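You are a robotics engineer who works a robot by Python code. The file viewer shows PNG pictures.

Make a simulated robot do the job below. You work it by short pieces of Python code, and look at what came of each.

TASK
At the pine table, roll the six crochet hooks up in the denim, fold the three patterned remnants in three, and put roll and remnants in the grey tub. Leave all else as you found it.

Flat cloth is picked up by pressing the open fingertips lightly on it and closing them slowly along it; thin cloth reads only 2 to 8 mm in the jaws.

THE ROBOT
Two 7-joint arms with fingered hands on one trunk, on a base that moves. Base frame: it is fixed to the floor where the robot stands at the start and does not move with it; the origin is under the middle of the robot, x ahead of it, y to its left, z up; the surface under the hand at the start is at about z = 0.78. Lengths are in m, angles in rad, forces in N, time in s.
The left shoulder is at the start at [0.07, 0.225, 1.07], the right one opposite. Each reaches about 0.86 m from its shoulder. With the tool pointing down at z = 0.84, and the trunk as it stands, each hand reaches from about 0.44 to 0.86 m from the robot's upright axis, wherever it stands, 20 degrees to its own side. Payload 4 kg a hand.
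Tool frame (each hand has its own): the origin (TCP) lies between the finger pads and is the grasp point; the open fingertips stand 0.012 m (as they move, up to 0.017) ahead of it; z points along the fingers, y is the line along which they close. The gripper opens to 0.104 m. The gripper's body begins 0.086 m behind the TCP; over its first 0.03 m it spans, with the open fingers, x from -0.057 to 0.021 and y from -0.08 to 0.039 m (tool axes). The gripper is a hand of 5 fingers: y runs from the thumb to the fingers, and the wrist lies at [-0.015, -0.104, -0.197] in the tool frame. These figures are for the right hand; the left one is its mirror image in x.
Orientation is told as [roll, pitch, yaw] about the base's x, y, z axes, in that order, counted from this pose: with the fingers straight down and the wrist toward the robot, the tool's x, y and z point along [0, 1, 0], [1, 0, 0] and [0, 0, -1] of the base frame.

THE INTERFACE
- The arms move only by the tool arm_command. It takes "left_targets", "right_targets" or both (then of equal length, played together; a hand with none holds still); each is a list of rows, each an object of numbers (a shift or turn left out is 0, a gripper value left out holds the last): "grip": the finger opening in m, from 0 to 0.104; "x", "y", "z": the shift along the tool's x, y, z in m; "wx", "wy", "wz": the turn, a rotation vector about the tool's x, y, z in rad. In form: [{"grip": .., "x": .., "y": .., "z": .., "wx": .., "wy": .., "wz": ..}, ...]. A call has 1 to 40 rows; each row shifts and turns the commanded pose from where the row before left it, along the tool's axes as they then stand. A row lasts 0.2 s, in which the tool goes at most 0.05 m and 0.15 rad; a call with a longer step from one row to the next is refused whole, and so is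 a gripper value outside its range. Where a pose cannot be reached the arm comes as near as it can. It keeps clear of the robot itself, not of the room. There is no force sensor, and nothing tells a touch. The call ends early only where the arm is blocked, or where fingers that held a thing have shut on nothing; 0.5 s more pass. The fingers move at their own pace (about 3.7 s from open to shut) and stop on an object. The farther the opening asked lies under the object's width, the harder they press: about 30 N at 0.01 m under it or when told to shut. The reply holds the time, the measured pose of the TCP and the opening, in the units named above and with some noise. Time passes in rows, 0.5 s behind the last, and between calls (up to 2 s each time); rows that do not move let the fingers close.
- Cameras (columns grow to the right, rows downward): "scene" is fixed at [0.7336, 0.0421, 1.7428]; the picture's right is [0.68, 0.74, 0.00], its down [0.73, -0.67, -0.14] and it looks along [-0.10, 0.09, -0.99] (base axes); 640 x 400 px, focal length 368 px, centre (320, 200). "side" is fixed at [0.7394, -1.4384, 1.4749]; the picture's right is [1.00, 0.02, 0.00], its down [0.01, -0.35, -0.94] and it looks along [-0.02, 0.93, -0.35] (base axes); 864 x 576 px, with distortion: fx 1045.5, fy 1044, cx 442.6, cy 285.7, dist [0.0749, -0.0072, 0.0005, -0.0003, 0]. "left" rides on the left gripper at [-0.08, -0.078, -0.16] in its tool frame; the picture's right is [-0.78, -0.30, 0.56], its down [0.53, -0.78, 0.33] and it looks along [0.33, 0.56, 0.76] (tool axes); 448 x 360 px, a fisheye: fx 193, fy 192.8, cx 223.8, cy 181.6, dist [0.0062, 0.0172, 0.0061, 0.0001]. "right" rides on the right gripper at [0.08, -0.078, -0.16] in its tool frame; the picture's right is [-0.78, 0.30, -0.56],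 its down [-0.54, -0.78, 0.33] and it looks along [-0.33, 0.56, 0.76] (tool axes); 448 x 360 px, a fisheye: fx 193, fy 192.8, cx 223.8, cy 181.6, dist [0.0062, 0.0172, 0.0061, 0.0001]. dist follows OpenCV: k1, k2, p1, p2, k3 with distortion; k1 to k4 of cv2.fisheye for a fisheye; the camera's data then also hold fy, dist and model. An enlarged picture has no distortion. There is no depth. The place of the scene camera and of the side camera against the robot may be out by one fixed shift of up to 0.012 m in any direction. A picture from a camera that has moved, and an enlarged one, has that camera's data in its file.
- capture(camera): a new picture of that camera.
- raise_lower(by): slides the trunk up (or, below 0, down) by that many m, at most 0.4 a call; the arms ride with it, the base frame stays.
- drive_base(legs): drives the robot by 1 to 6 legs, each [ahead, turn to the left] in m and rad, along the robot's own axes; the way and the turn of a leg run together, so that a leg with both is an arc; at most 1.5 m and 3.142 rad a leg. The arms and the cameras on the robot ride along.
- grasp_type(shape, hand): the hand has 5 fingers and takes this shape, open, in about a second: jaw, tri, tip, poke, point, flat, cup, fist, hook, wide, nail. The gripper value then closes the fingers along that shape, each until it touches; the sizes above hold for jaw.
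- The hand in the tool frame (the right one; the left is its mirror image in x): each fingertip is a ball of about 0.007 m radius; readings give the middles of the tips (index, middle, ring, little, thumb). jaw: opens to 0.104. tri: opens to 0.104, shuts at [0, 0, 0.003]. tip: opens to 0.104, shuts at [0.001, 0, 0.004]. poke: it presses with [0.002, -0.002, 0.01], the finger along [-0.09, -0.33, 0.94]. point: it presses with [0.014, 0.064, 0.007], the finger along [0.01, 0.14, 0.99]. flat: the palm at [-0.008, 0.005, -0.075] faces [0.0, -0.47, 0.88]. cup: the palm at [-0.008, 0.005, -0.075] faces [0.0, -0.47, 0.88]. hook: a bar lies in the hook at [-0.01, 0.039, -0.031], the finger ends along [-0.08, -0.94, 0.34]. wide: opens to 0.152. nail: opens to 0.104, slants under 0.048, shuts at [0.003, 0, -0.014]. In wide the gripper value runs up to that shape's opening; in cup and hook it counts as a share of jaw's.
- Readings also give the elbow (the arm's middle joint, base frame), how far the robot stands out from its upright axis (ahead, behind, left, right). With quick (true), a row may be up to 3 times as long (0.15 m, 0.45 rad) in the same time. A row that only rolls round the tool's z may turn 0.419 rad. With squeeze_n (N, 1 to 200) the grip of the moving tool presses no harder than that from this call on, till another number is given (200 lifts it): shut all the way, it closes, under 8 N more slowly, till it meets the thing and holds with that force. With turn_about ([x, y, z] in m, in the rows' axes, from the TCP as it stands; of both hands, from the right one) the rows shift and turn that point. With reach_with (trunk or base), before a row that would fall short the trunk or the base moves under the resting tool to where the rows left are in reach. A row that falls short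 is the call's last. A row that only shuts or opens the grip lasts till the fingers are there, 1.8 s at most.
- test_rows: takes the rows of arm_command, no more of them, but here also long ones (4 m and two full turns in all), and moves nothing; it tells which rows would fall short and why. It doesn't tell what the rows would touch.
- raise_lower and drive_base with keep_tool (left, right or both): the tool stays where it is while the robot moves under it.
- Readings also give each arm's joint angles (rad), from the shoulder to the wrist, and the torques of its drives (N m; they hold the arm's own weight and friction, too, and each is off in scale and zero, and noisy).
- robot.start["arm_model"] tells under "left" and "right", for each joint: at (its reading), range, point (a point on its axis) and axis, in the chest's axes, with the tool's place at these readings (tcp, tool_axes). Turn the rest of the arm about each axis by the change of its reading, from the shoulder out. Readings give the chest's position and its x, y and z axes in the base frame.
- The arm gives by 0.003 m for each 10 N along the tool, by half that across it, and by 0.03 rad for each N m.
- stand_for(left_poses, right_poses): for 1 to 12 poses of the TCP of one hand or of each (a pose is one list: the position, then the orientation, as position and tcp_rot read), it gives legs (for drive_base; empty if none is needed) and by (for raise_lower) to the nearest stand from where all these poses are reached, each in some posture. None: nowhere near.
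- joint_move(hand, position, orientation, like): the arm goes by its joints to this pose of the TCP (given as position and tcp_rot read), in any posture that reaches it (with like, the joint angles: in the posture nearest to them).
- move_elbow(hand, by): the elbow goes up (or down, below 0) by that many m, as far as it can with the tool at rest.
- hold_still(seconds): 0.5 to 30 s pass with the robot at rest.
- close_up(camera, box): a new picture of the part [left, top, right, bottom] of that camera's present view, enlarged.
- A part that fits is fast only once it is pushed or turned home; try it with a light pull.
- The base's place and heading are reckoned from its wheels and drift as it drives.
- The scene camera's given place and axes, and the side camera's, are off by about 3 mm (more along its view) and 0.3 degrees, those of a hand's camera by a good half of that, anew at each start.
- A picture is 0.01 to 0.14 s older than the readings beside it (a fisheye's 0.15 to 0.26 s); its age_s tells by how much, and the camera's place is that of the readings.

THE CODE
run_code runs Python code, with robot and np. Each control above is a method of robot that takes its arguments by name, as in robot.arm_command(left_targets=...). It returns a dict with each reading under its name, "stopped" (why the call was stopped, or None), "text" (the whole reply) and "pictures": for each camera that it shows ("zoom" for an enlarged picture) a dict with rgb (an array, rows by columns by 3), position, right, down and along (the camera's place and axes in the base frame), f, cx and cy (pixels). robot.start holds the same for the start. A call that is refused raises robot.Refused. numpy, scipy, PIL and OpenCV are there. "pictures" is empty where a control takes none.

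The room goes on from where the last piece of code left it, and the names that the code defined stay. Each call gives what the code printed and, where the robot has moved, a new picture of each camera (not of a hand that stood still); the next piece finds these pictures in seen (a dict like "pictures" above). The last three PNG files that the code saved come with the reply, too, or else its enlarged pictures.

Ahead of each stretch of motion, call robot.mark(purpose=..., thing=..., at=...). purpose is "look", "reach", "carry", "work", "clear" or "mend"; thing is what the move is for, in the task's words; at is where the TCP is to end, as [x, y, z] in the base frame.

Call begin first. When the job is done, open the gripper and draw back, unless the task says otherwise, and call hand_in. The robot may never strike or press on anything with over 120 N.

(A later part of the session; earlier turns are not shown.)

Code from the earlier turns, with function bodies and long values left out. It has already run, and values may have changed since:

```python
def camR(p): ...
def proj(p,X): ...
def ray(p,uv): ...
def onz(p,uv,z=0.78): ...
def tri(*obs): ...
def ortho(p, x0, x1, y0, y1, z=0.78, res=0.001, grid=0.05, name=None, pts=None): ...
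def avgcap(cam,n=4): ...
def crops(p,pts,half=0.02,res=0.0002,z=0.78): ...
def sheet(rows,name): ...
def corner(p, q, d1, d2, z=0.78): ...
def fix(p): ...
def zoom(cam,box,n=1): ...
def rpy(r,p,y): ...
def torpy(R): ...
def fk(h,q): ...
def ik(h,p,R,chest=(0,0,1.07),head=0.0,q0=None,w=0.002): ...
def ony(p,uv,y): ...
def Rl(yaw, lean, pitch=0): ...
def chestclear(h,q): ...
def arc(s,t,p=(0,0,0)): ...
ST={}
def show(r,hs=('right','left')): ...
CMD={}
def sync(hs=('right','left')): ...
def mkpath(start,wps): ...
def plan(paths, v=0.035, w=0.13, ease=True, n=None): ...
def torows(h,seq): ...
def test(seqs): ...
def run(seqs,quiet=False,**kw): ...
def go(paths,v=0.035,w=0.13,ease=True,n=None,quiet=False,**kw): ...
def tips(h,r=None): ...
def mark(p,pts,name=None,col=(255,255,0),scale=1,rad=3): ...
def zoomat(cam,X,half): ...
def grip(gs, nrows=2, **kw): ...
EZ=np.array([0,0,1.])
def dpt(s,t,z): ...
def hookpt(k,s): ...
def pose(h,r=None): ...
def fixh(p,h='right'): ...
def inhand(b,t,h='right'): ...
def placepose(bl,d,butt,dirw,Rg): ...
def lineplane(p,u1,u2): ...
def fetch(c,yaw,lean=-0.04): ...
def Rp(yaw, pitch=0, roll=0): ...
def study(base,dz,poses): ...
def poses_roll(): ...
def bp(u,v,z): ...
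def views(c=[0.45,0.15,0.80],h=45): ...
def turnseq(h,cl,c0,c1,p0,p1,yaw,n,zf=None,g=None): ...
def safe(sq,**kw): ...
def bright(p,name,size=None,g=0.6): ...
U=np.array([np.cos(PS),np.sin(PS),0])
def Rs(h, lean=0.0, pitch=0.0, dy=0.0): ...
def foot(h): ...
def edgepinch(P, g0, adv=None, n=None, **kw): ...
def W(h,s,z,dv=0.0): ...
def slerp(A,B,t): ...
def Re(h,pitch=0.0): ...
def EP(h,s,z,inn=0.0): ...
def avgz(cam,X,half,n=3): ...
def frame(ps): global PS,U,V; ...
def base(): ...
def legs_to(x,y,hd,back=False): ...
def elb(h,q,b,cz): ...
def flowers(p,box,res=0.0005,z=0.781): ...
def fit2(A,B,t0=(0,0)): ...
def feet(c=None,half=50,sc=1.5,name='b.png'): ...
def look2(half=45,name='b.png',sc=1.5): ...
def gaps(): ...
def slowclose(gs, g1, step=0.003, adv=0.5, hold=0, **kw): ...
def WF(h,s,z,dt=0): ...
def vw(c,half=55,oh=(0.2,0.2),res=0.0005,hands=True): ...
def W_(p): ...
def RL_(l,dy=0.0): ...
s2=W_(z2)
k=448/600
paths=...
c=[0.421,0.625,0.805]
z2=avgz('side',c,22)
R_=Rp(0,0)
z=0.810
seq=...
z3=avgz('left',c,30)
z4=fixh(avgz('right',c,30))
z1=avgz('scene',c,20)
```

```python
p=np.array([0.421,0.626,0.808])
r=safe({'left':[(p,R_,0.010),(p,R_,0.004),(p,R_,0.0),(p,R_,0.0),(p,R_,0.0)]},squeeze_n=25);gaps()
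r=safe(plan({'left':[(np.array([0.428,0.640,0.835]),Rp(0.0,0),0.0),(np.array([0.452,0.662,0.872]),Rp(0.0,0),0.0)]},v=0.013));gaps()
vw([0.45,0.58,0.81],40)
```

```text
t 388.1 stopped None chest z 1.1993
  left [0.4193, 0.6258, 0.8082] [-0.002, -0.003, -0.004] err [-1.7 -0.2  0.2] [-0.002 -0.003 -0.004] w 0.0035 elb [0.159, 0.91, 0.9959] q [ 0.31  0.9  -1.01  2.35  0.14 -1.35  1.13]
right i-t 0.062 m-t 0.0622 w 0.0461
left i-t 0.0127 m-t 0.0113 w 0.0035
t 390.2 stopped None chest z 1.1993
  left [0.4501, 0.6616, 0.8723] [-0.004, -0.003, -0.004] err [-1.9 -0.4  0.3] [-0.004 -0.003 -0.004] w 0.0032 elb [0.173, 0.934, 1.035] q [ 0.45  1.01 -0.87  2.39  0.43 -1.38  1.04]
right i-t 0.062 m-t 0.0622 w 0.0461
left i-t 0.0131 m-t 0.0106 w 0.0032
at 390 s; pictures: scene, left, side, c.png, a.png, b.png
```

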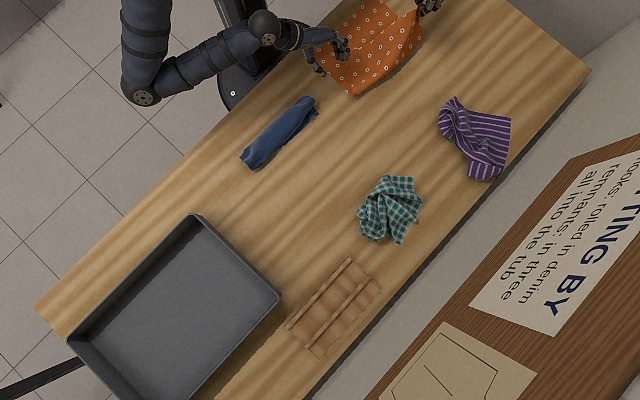

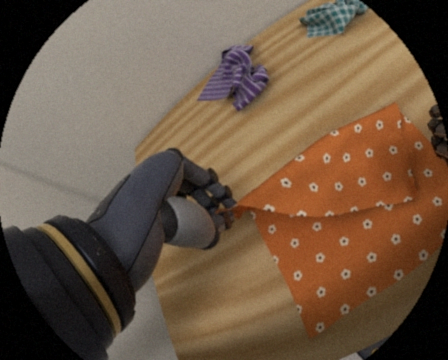

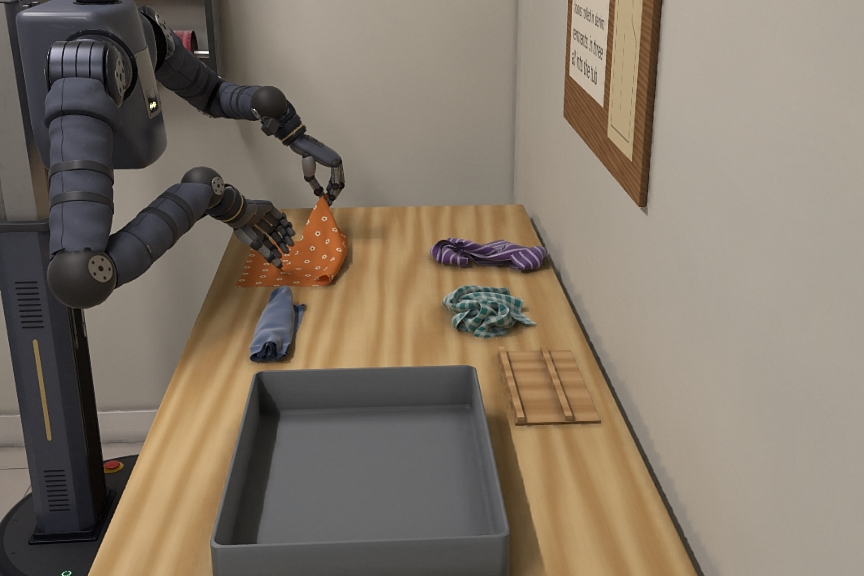

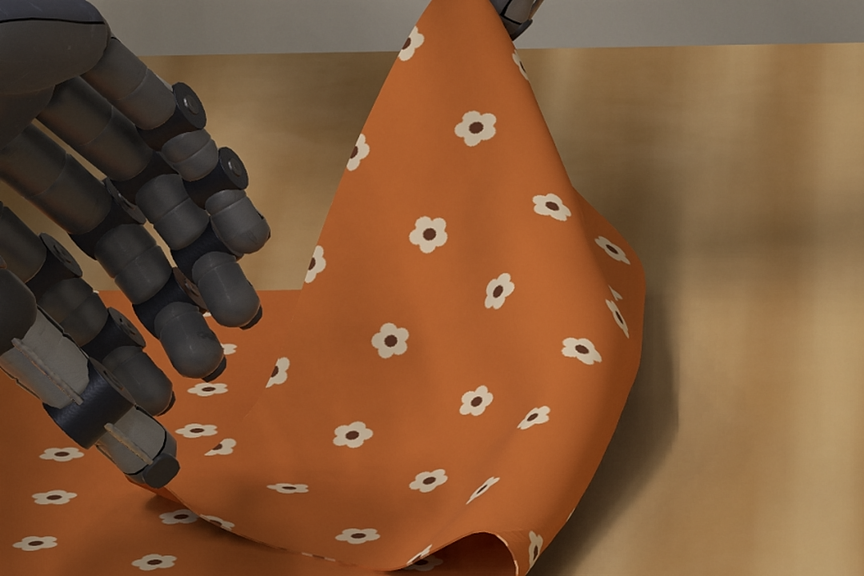

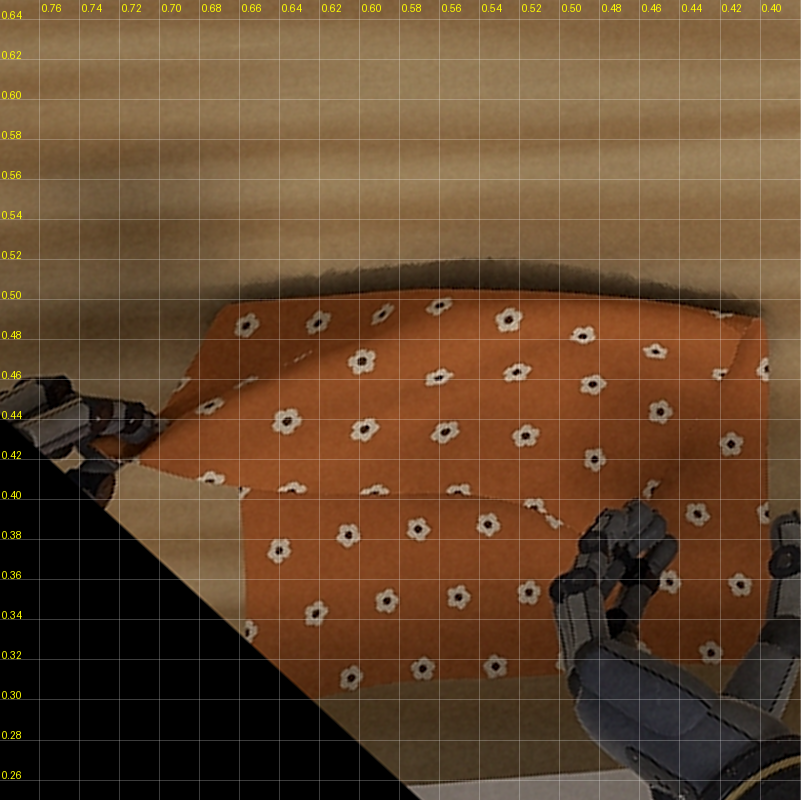

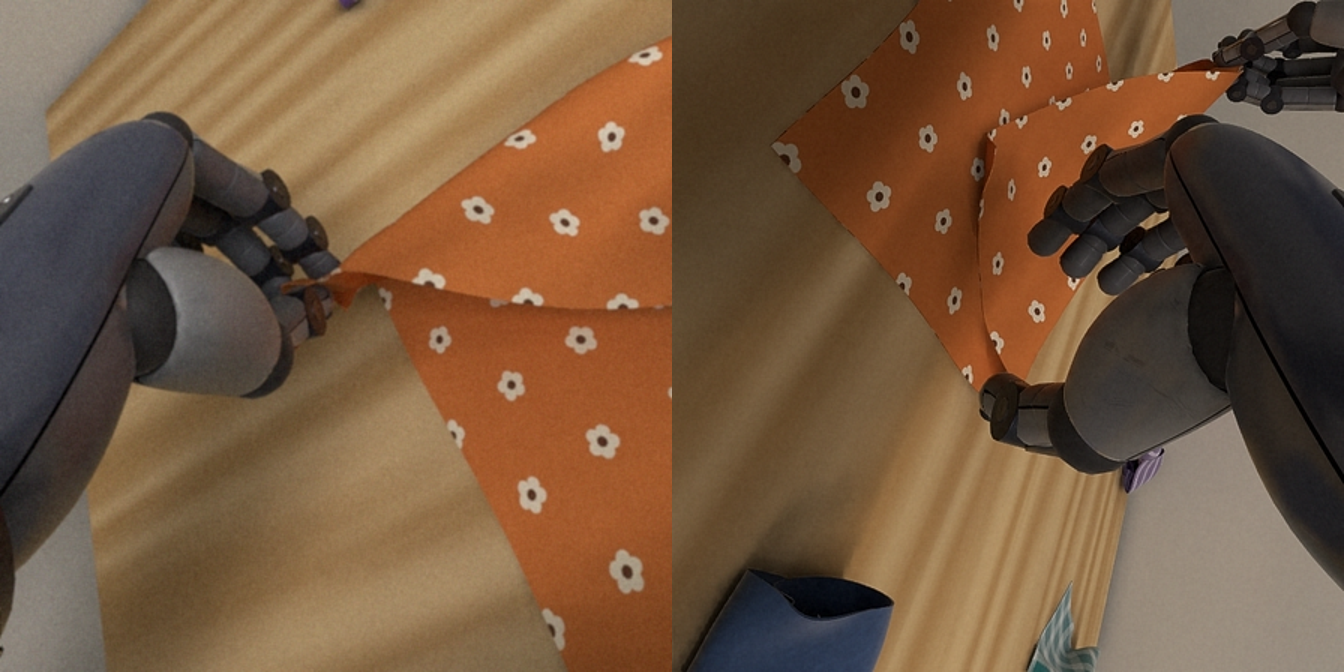

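```python
robot.mark(purpose='work',thing='orange flowered remnant',at=[0.422,0.648,0.803])
r=safe(plan({'left':[(np.array([0.452,0.650,0.845]),Rp(0.0,-0.2),0.0),(np.array([0.438,0.645,0.818]),Rp(0.0,-0.45),0.0),(np.array([0.424,0.645,0.804]),Rp(0.0,-0.65),0.0)]},v=0.012,w=0.1));gaps()
vw([0.45,0.52,0.80],45)
```

```text
t 392.5 stopped None chest z 1.1994
  left [0.4226, 0.6452, 0.8039] [-0.002, -0.654, 0.002] err [-1.4  0.2 -0.1] [-0.002 -0.004  0.001] w 0.0029 elb [0.065, 0.911, 0.994] q [-0.13  0.95 -1.    2.21 -1.07 -1.    1.71]
right i-t 0.062 m-t 0.0622 w 0.0461
left i-t 0.0131 m-t 0.0115 w 0.0029
at 393 s; pictures: scene, left, side, c.png, a.png, b.png
```

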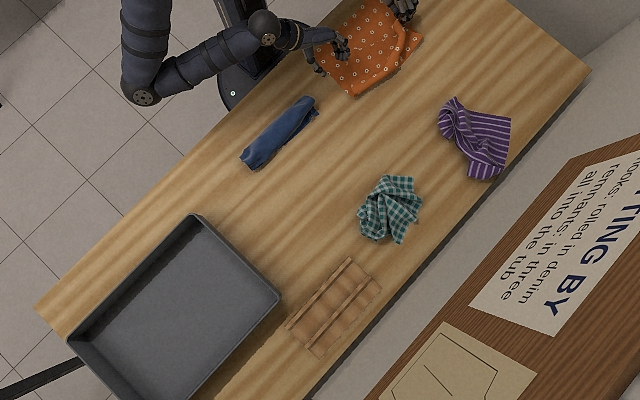

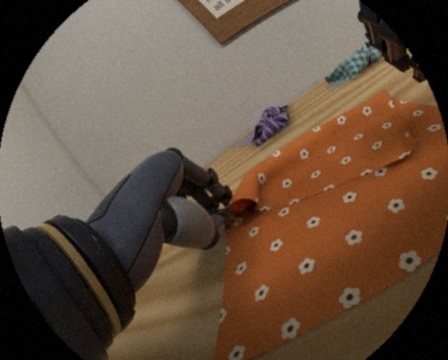

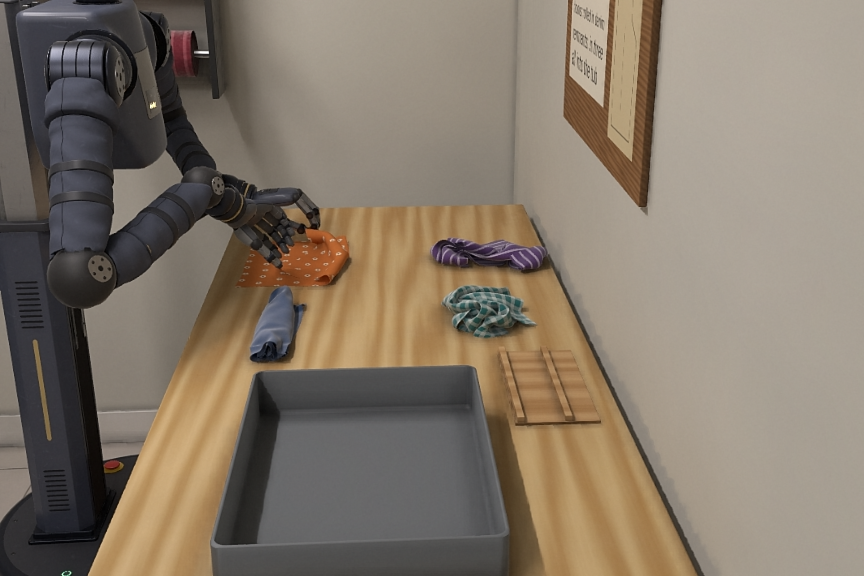

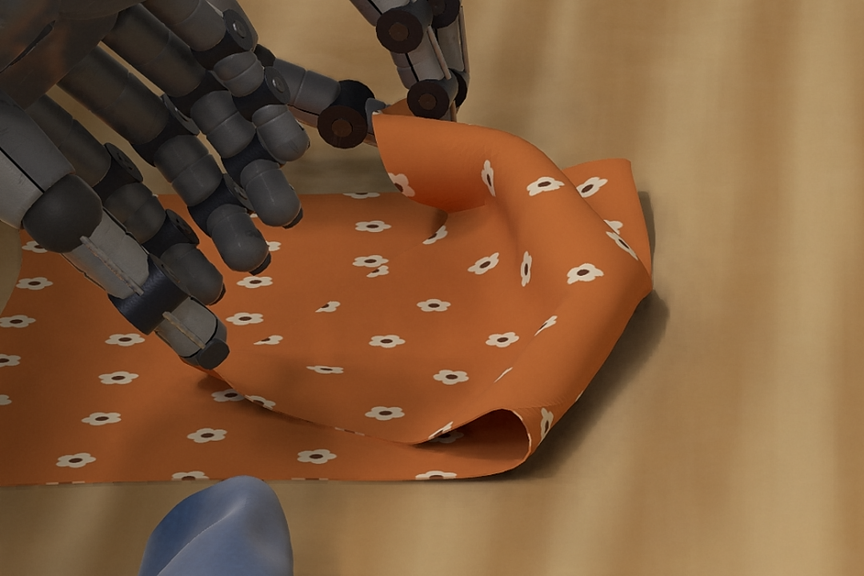

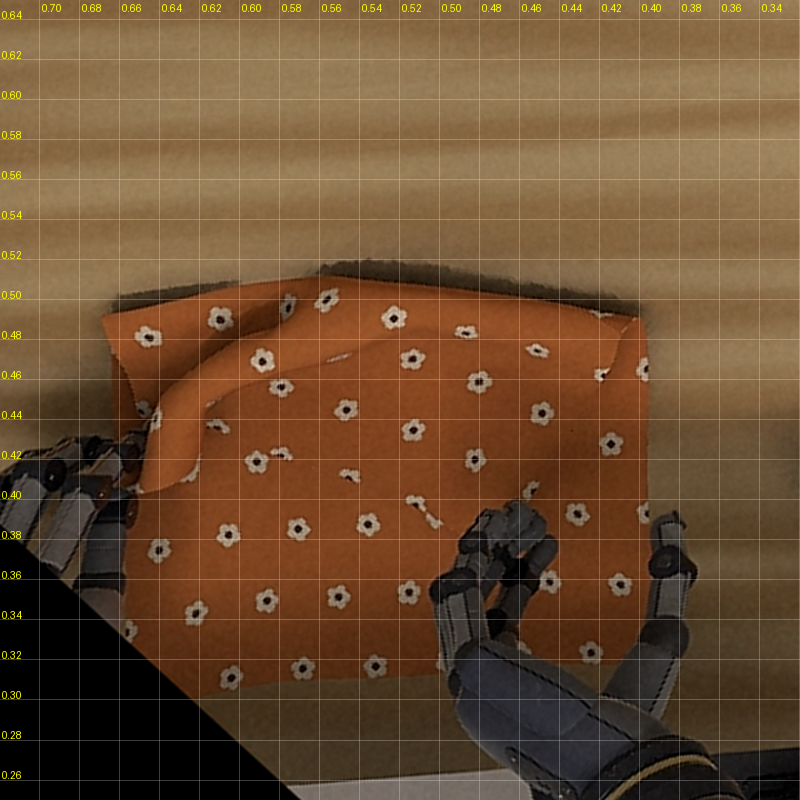

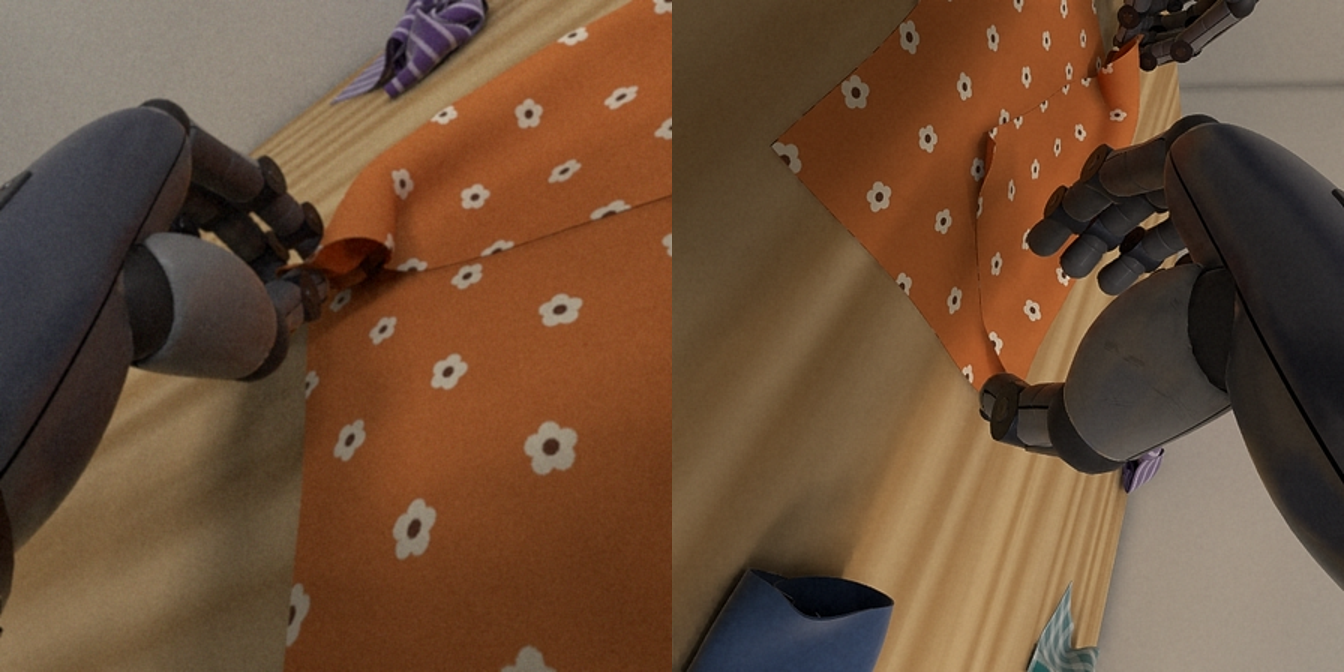

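```python
c=[0.39,0.475,0.79]
z3=avgz('left',c,22);z4=fixh(avgz('right',c,32));z1=W_(avgz('scene',c,18));z2=W_(avgz('side',c,18))
sheet([[bright(z1,None,(864,540),0.8),bright(z2,None,(864,576),0.7)],[bright(z3,None,(672,672),0.55),bright(z4,None,(672,672),0.55)]],'a.png')
```

```text
at 393 s; pictures: a.png
```

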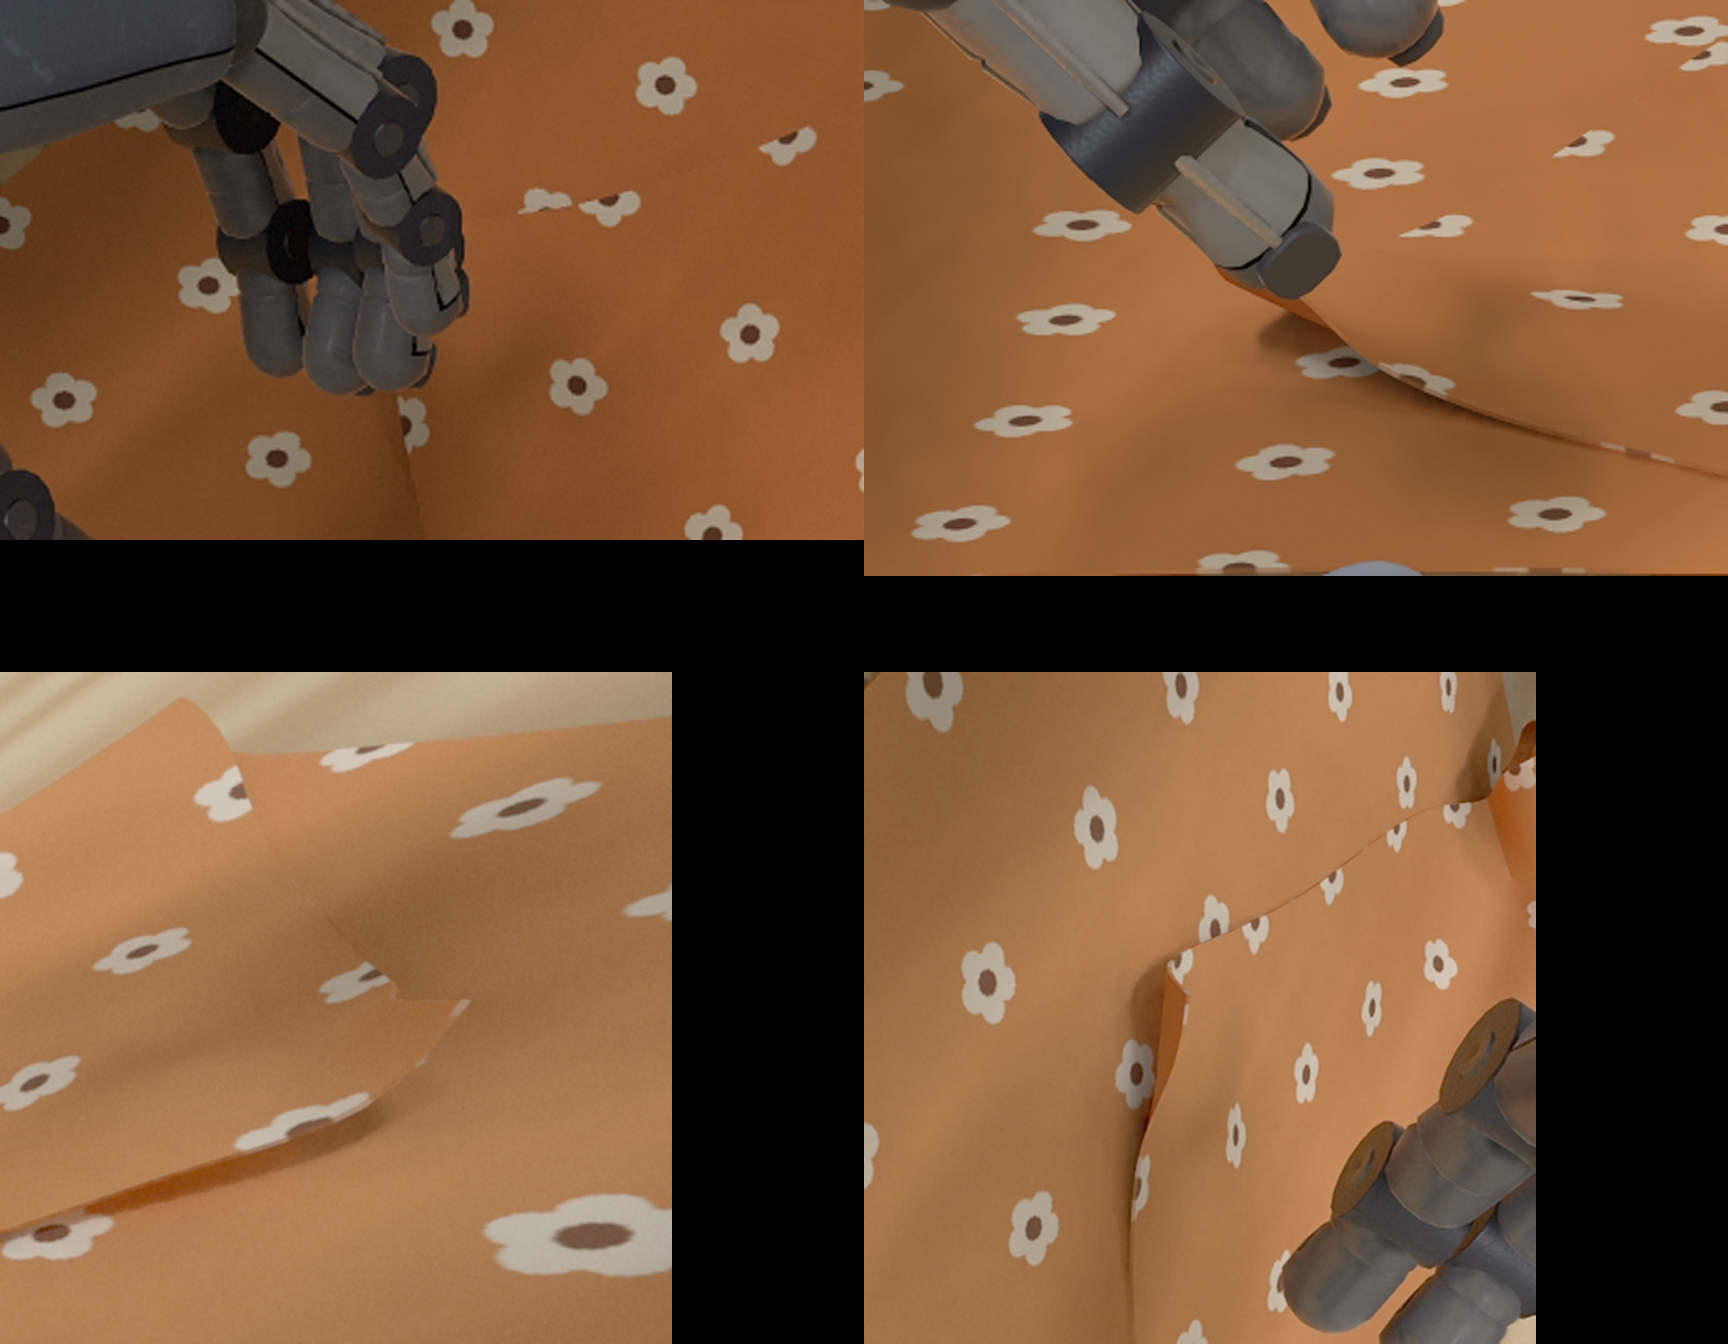

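```python
X,e=tri((z3,(469/1.5,328/1.5)),(z4,(324/1.5,320/1.5)),(z2,(351,265)));print(X.round(4),e)
X2,e=tri((z3,(305/1.5,455/1.5)),(z4,(314/1.5,293/1.5)));print('far-edge flower',X2.round(4),e)
X3,e=tri((z3,(372/1.5,305/1.5)),(z4,(274/1.5,515/1.5)),(z2,(551,382)));print('side flower',X3.round(4),e)
print(pose('right')[0],ST['r']['right_joint angles'])
```

```text
[0.3787 0.4701 0.794 ] [0.0026, 0.0011, 0.0035]
far-edge flower [0.3813 0.4818 0.7844] [0.0006, 0.0006]
side flower [0.4059 0.4546 0.7831] [0.0025, 0.0017, 0.004]
[0.3983 0.3984 0.8372] [-0.003, 0.731, -0.857, 2.442, 0.232, -0.948, -0.635]
at 393 s; pictures: none, as the robot has not moved
```

```python
robot.mark(purpose='mend',thing='orange flowered remnant',at=[0.390,0.4735,0.7945])
R_=Rp(0.3,0);P=np.array([0.391,0.4738,0]);p0,R0_=CMD['right']
sq=plan({'right':[(np.array([0.405,0.445,0.835]),slerp(R0_,R_,0.6),0.036),(P+EZ*0.815,R_,0.036),(P+EZ*0.7945,R_,0.036)]},v=[0.02,0.02,0.009],w=0.14)
r=safe(sq);print(tips('right').round(4))
z3=avgz('left',c,26);z4=fixh(avgz('right',c,32));z2=W_(avgz('side',c,18))
sheet([[bright(z3,None,(600,600),0.55),bright(z4,None,(600,600),0.6),bright(z2,None,(600,400),0.7)]],'a.png')
```

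```text
t 396.0 stopped None chest z 1.1999
  right [0.3901, 0.4733, 0.7955] [-0.002, -0.002, 0.305] err [-0.9 -0.5  1. ] [-0.001 -0.003  0.005] w 0.0362 elb [0.149, 0.182, 0.87] q [-0.05  0.12 -0.92  2.17 -0.38 -1.53  0.64]
[[0.412  0.4866 0.7909]
 [0.417  0.4705 0.7918]
 [0.4222 0.454  0.7954]
 [0.4291 0.4415 0.8081]
 [0.3656 0.4653 0.7928]]
at 396 s; pictures: scene, right, side, a.png
```

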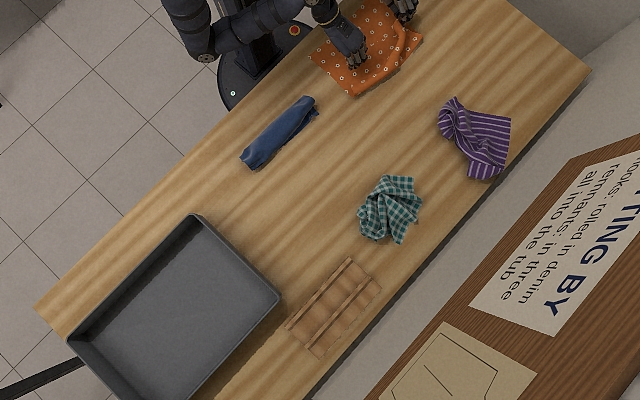

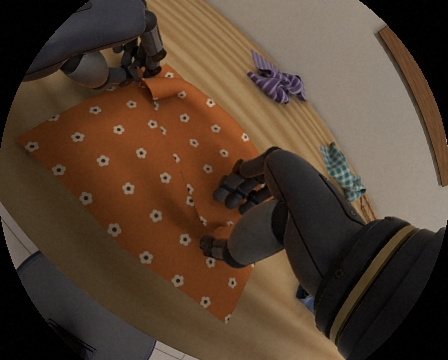

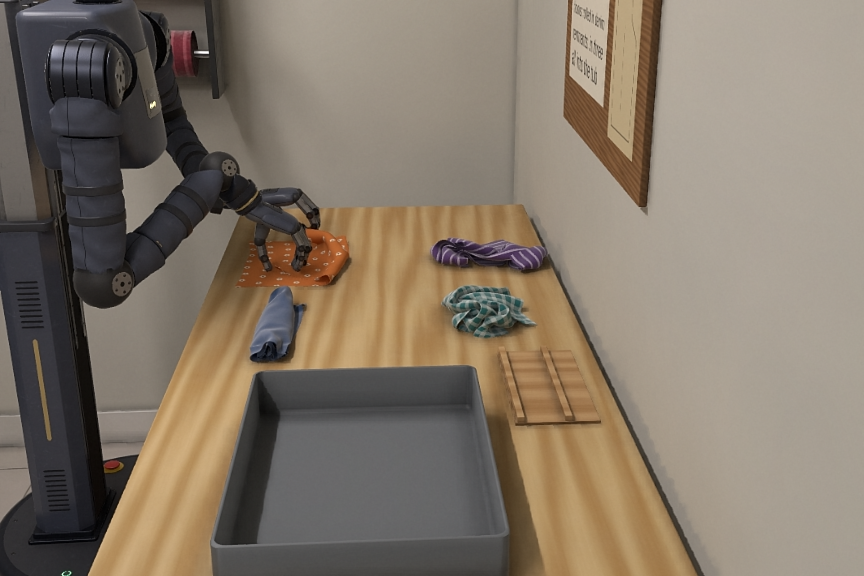

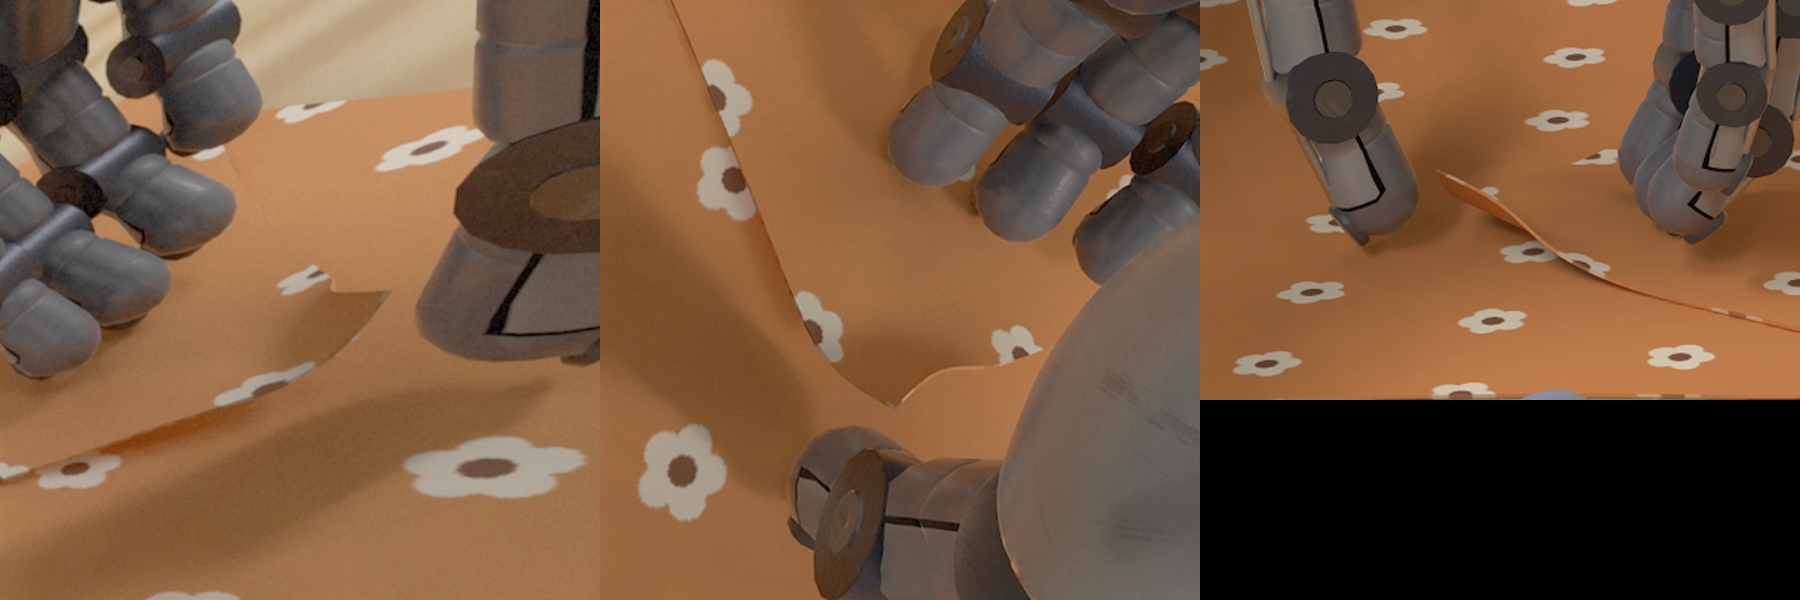

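```python
R_=Rp(0.3,-0.02);d=R_[:,1]*[1,1,0]
seq=[(P+d*a+EZ*0.7938,R_,g) for a,g in [(0,0.036),(0.001,0.032),(0.002,0.028),(0.003,0.023),(0.003,0.018),(0.003,0.013),(0.003,0.008),(0.003,0.003),(0.003,0.0),(0.003,0.0)]]
r=safe({'right':seq},squeeze_n=25);gaps()
z3=avgz('left',c,26);z4=fixh(avgz('right',c,32));z2=W_(avgz('side',c,18))
sheet([[bright(z3,None,(600,600),0.55),bright(z4,None,(600,600),0.6),bright(z2,None,(600,400),0.7)]],'a.png')
```

```text
t 399.5 stopped None chest z 1.1999
  right [0.3932, 0.4743, 0.7945] [0.0, -0.021, 0.305] err [-0.7 -0.4  0.7] [ 0.    -0.001  0.005] w 0.0041 elb [0.148, 0.18, 0.871] q [-0.06  0.13 -0.92  2.17 -0.39 -1.51  0.65]
right i-t 0.0117 m-t 0.0146 w 0.0041
left i-t 0.0131 m-t 0.0115 w 0.0029
at 399 s; pictures: scene, right, side, a.png
```

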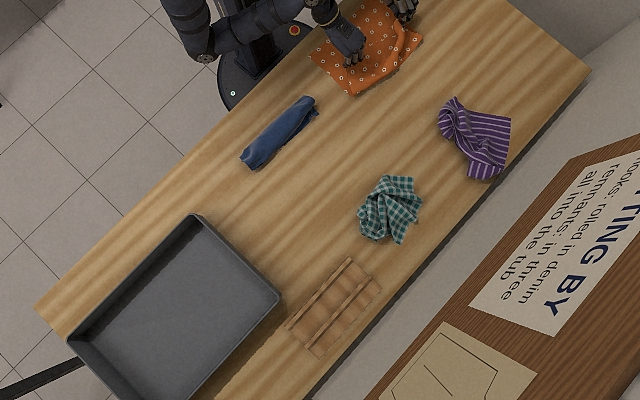

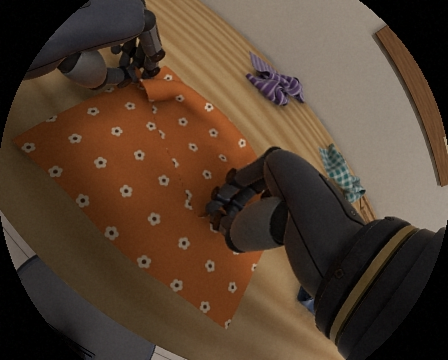

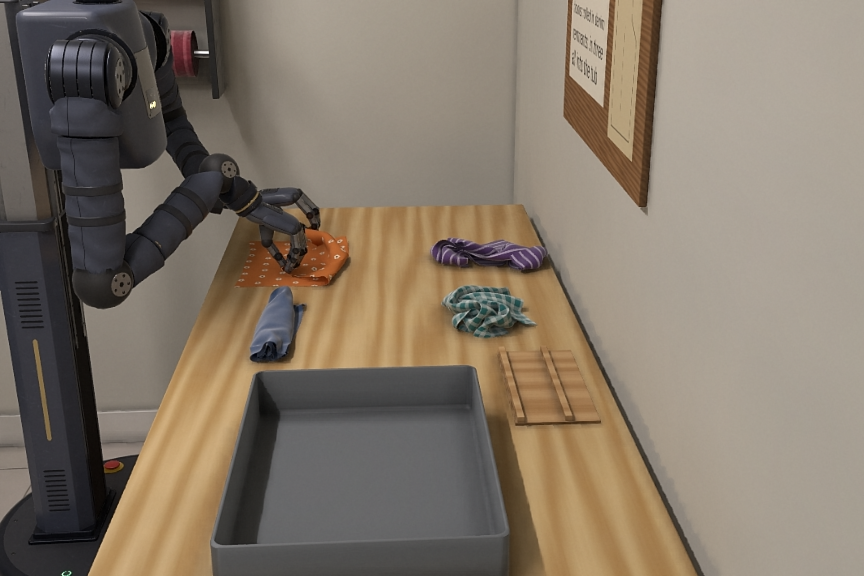

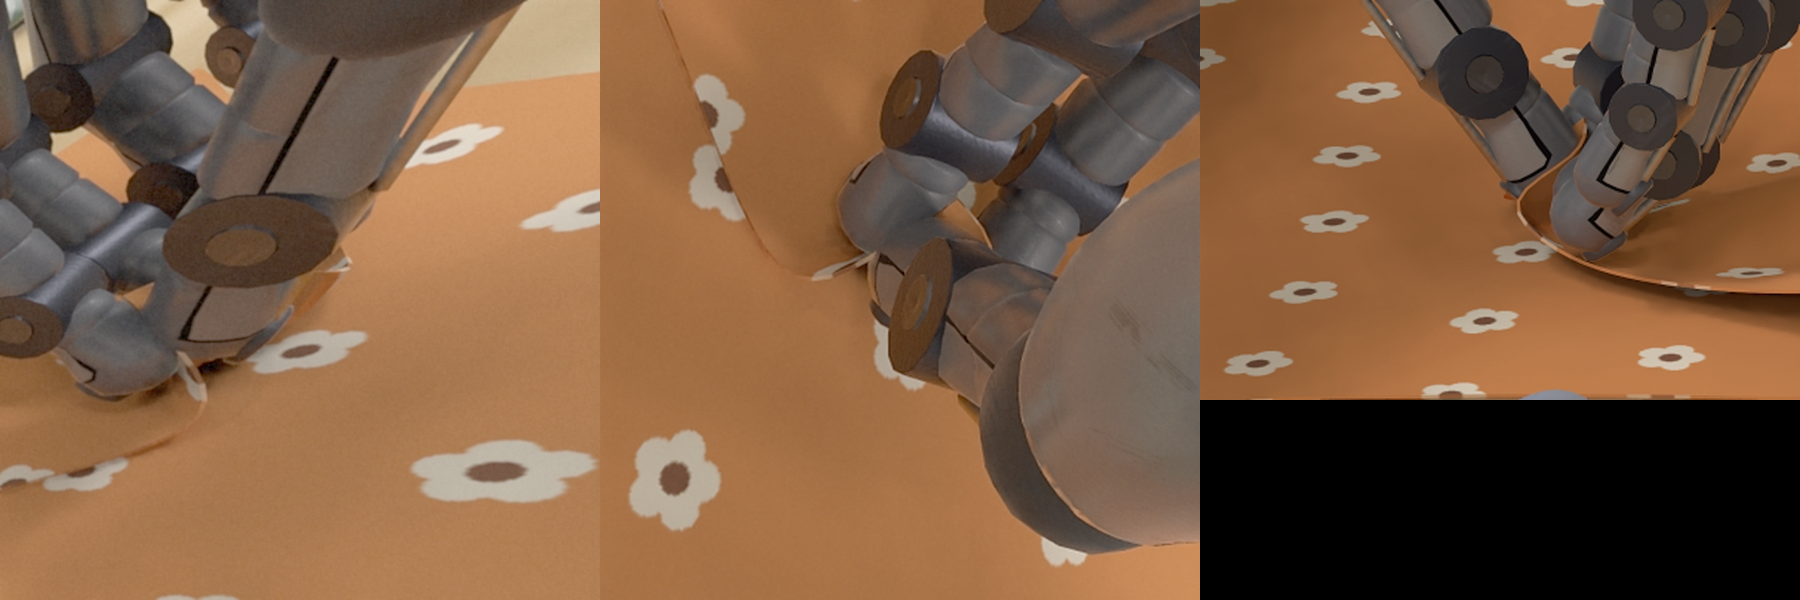

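```python
robot.mark(purpose='work',thing='orange flowered remnant',at=[0.432,0.53,0.803])
paths={'right':[(np.array([0.420,0.448,0.822]),Rp(0.25,-0.05),0.0),(np.array([0.478,0.419,0.862]),Rp(0.15,-0.15),0.0),(np.array([0.462,0.414,0.832]),Rp(0.12,-0.45),0.0),(np.array([0.444,0.411,0.806]),Rp(0.1,-0.7),0.0)],
       'left':[(np.array([0.432,0.648,0.822]),Rp(0.0,-0.55),0.0),(np.array([0.457,0.654,0.862]),Rp(0.05,-0.35),0.0),(np.array([0.441,0.651,0.832]),Rp(0.05,-0.55),0.0),(np.array([0.424,0.649,0.806]),Rp(0.05,-0.7),0.0)]}
r=safe(plan(paths,v=0.015,w=0.1));gaps()
vw([0.45,0.52,0.80],45)
```

```text
t 403.0 stopped None chest z 1.1998
  right [0.4427, 0.4117, 0.8068] [0.002, -0.7, 0.101] err [-1.3  0.7  0.8] [0.002 0.    0.002] w 0.0012 elb [0.116, 0.09, 0.893] q [-0.19  0.4  -1.02  2.07 -1.24 -1.09  1.39]
  left [0.4221, 0.6486, 0.8061] [0.002, -0.698, 0.049] err [-1.9 -0.4  0.1] [0.001 0.002 0.   ] w 0.0029 elb [0.06, 0.904, 0.988] q [-0.15  0.92 -1.    2.19 -1.14 -1.06  1.74]
right i-t 0.0098 m-t 0.0124 w 0.0012
left i-t 0.0131 m-t 0.0115 w 0.0029
at 406 s; pictures: scene, right, left, side, c.png, a.png, b.png
```

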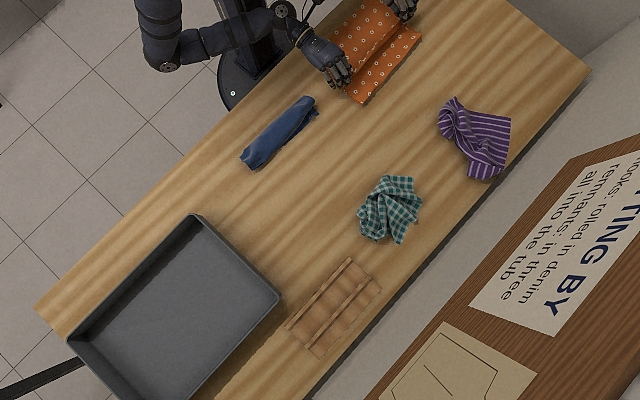

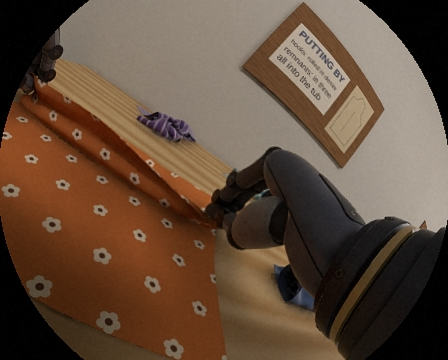

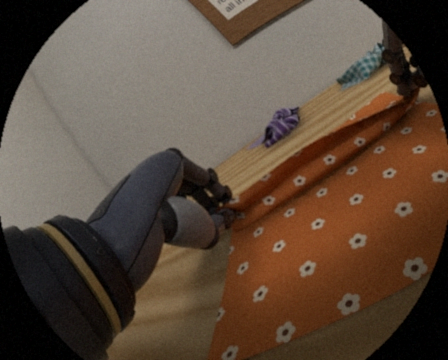

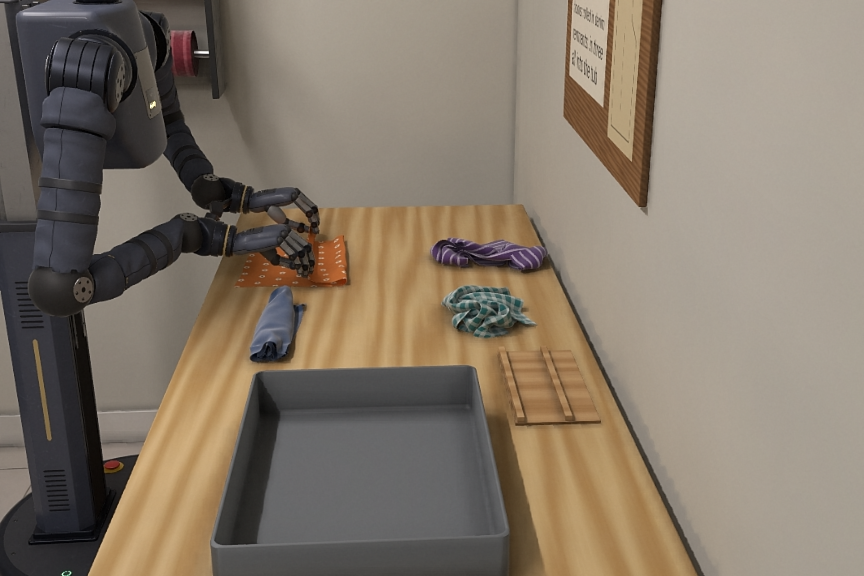

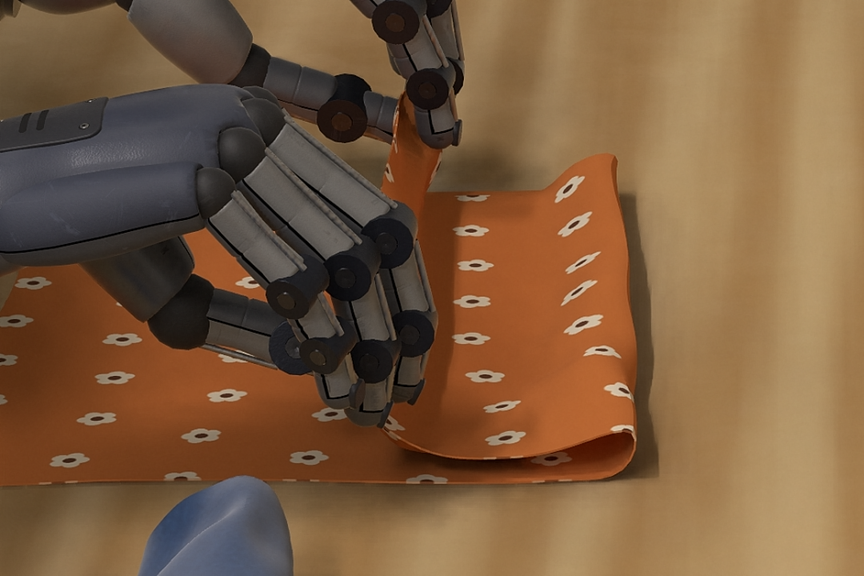

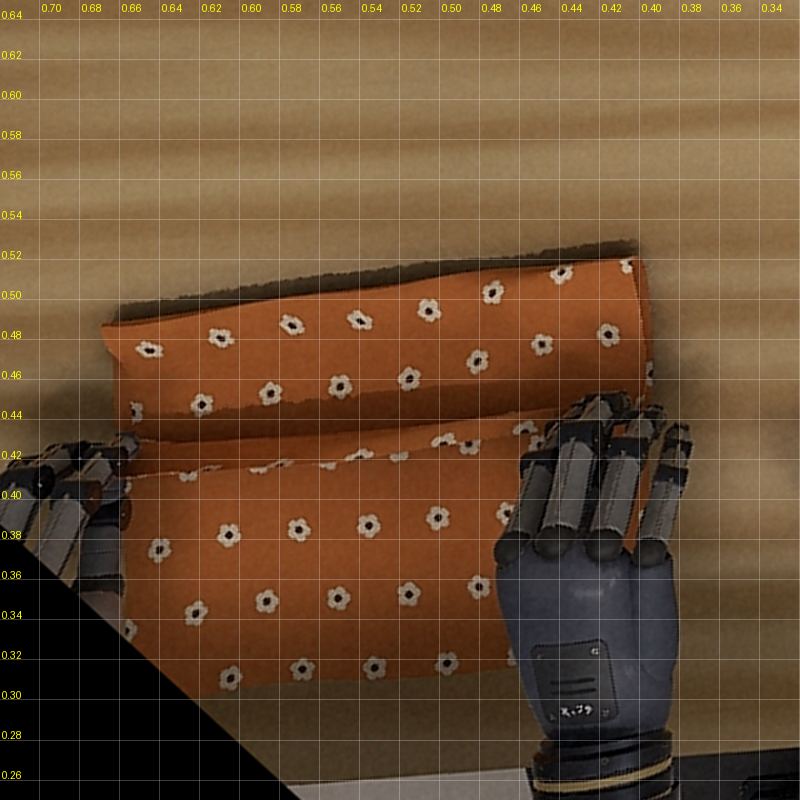

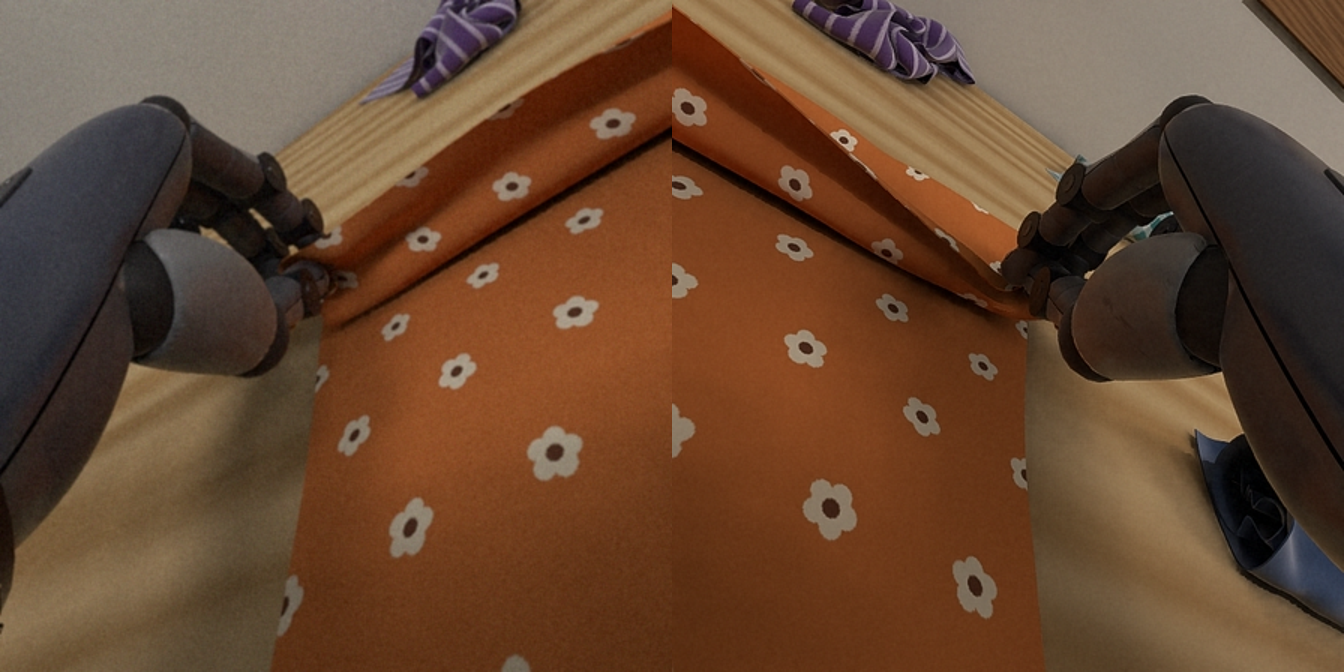

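```python
B={h:CMD[h][0]*[1,1,0] for h in CMD};YW={'right':0.1,'left':0.05}
wp=[(0.025,0.838,-0.55),(0.062,0.868,-0.4),(0.042,0.838,-0.6),(0.022,0.804,-0.8)]
r=safe(plan({h:[(B[h]+U*s+EZ*z,Rp(YW[h],p),0.0) for s,z,p in wp] for h in B},v=0.018,w=0.11));gaps()
vw([0.45,0.52,0.80],45,hands=False)
```

```text
t 411.6 stopped None chest z 1.1993
  right [0.465, 0.4129, 0.8056] [0.003, -0.801, 0.101] err [-0.9 -0.3  1.6] [ 0.002 -0.001  0.003] w 0.0012 elb [0.119, 0.096, 0.89] q [-0.18  0.38 -0.98  1.98 -1.37 -1.03  1.5 ]
  left [0.4445, 0.6505, 0.8046] [-0.005, -0.799, 0.051] err [-1.4 -0.7  0.6] [-0.004  0.001 -0.003] w 0.0029 elb [0.059, 0.892, 0.974] q [-0.16  0.87 -0.96  2.1  -1.28 -1.    1.84]
right i-t 0.0098 m-t 0.0128 w 0.0012
left i-t 0.0131 m-t 0.0104 w 0.0029
at 412 s; pictures: scene, right, left, side, c.png, a.png
```

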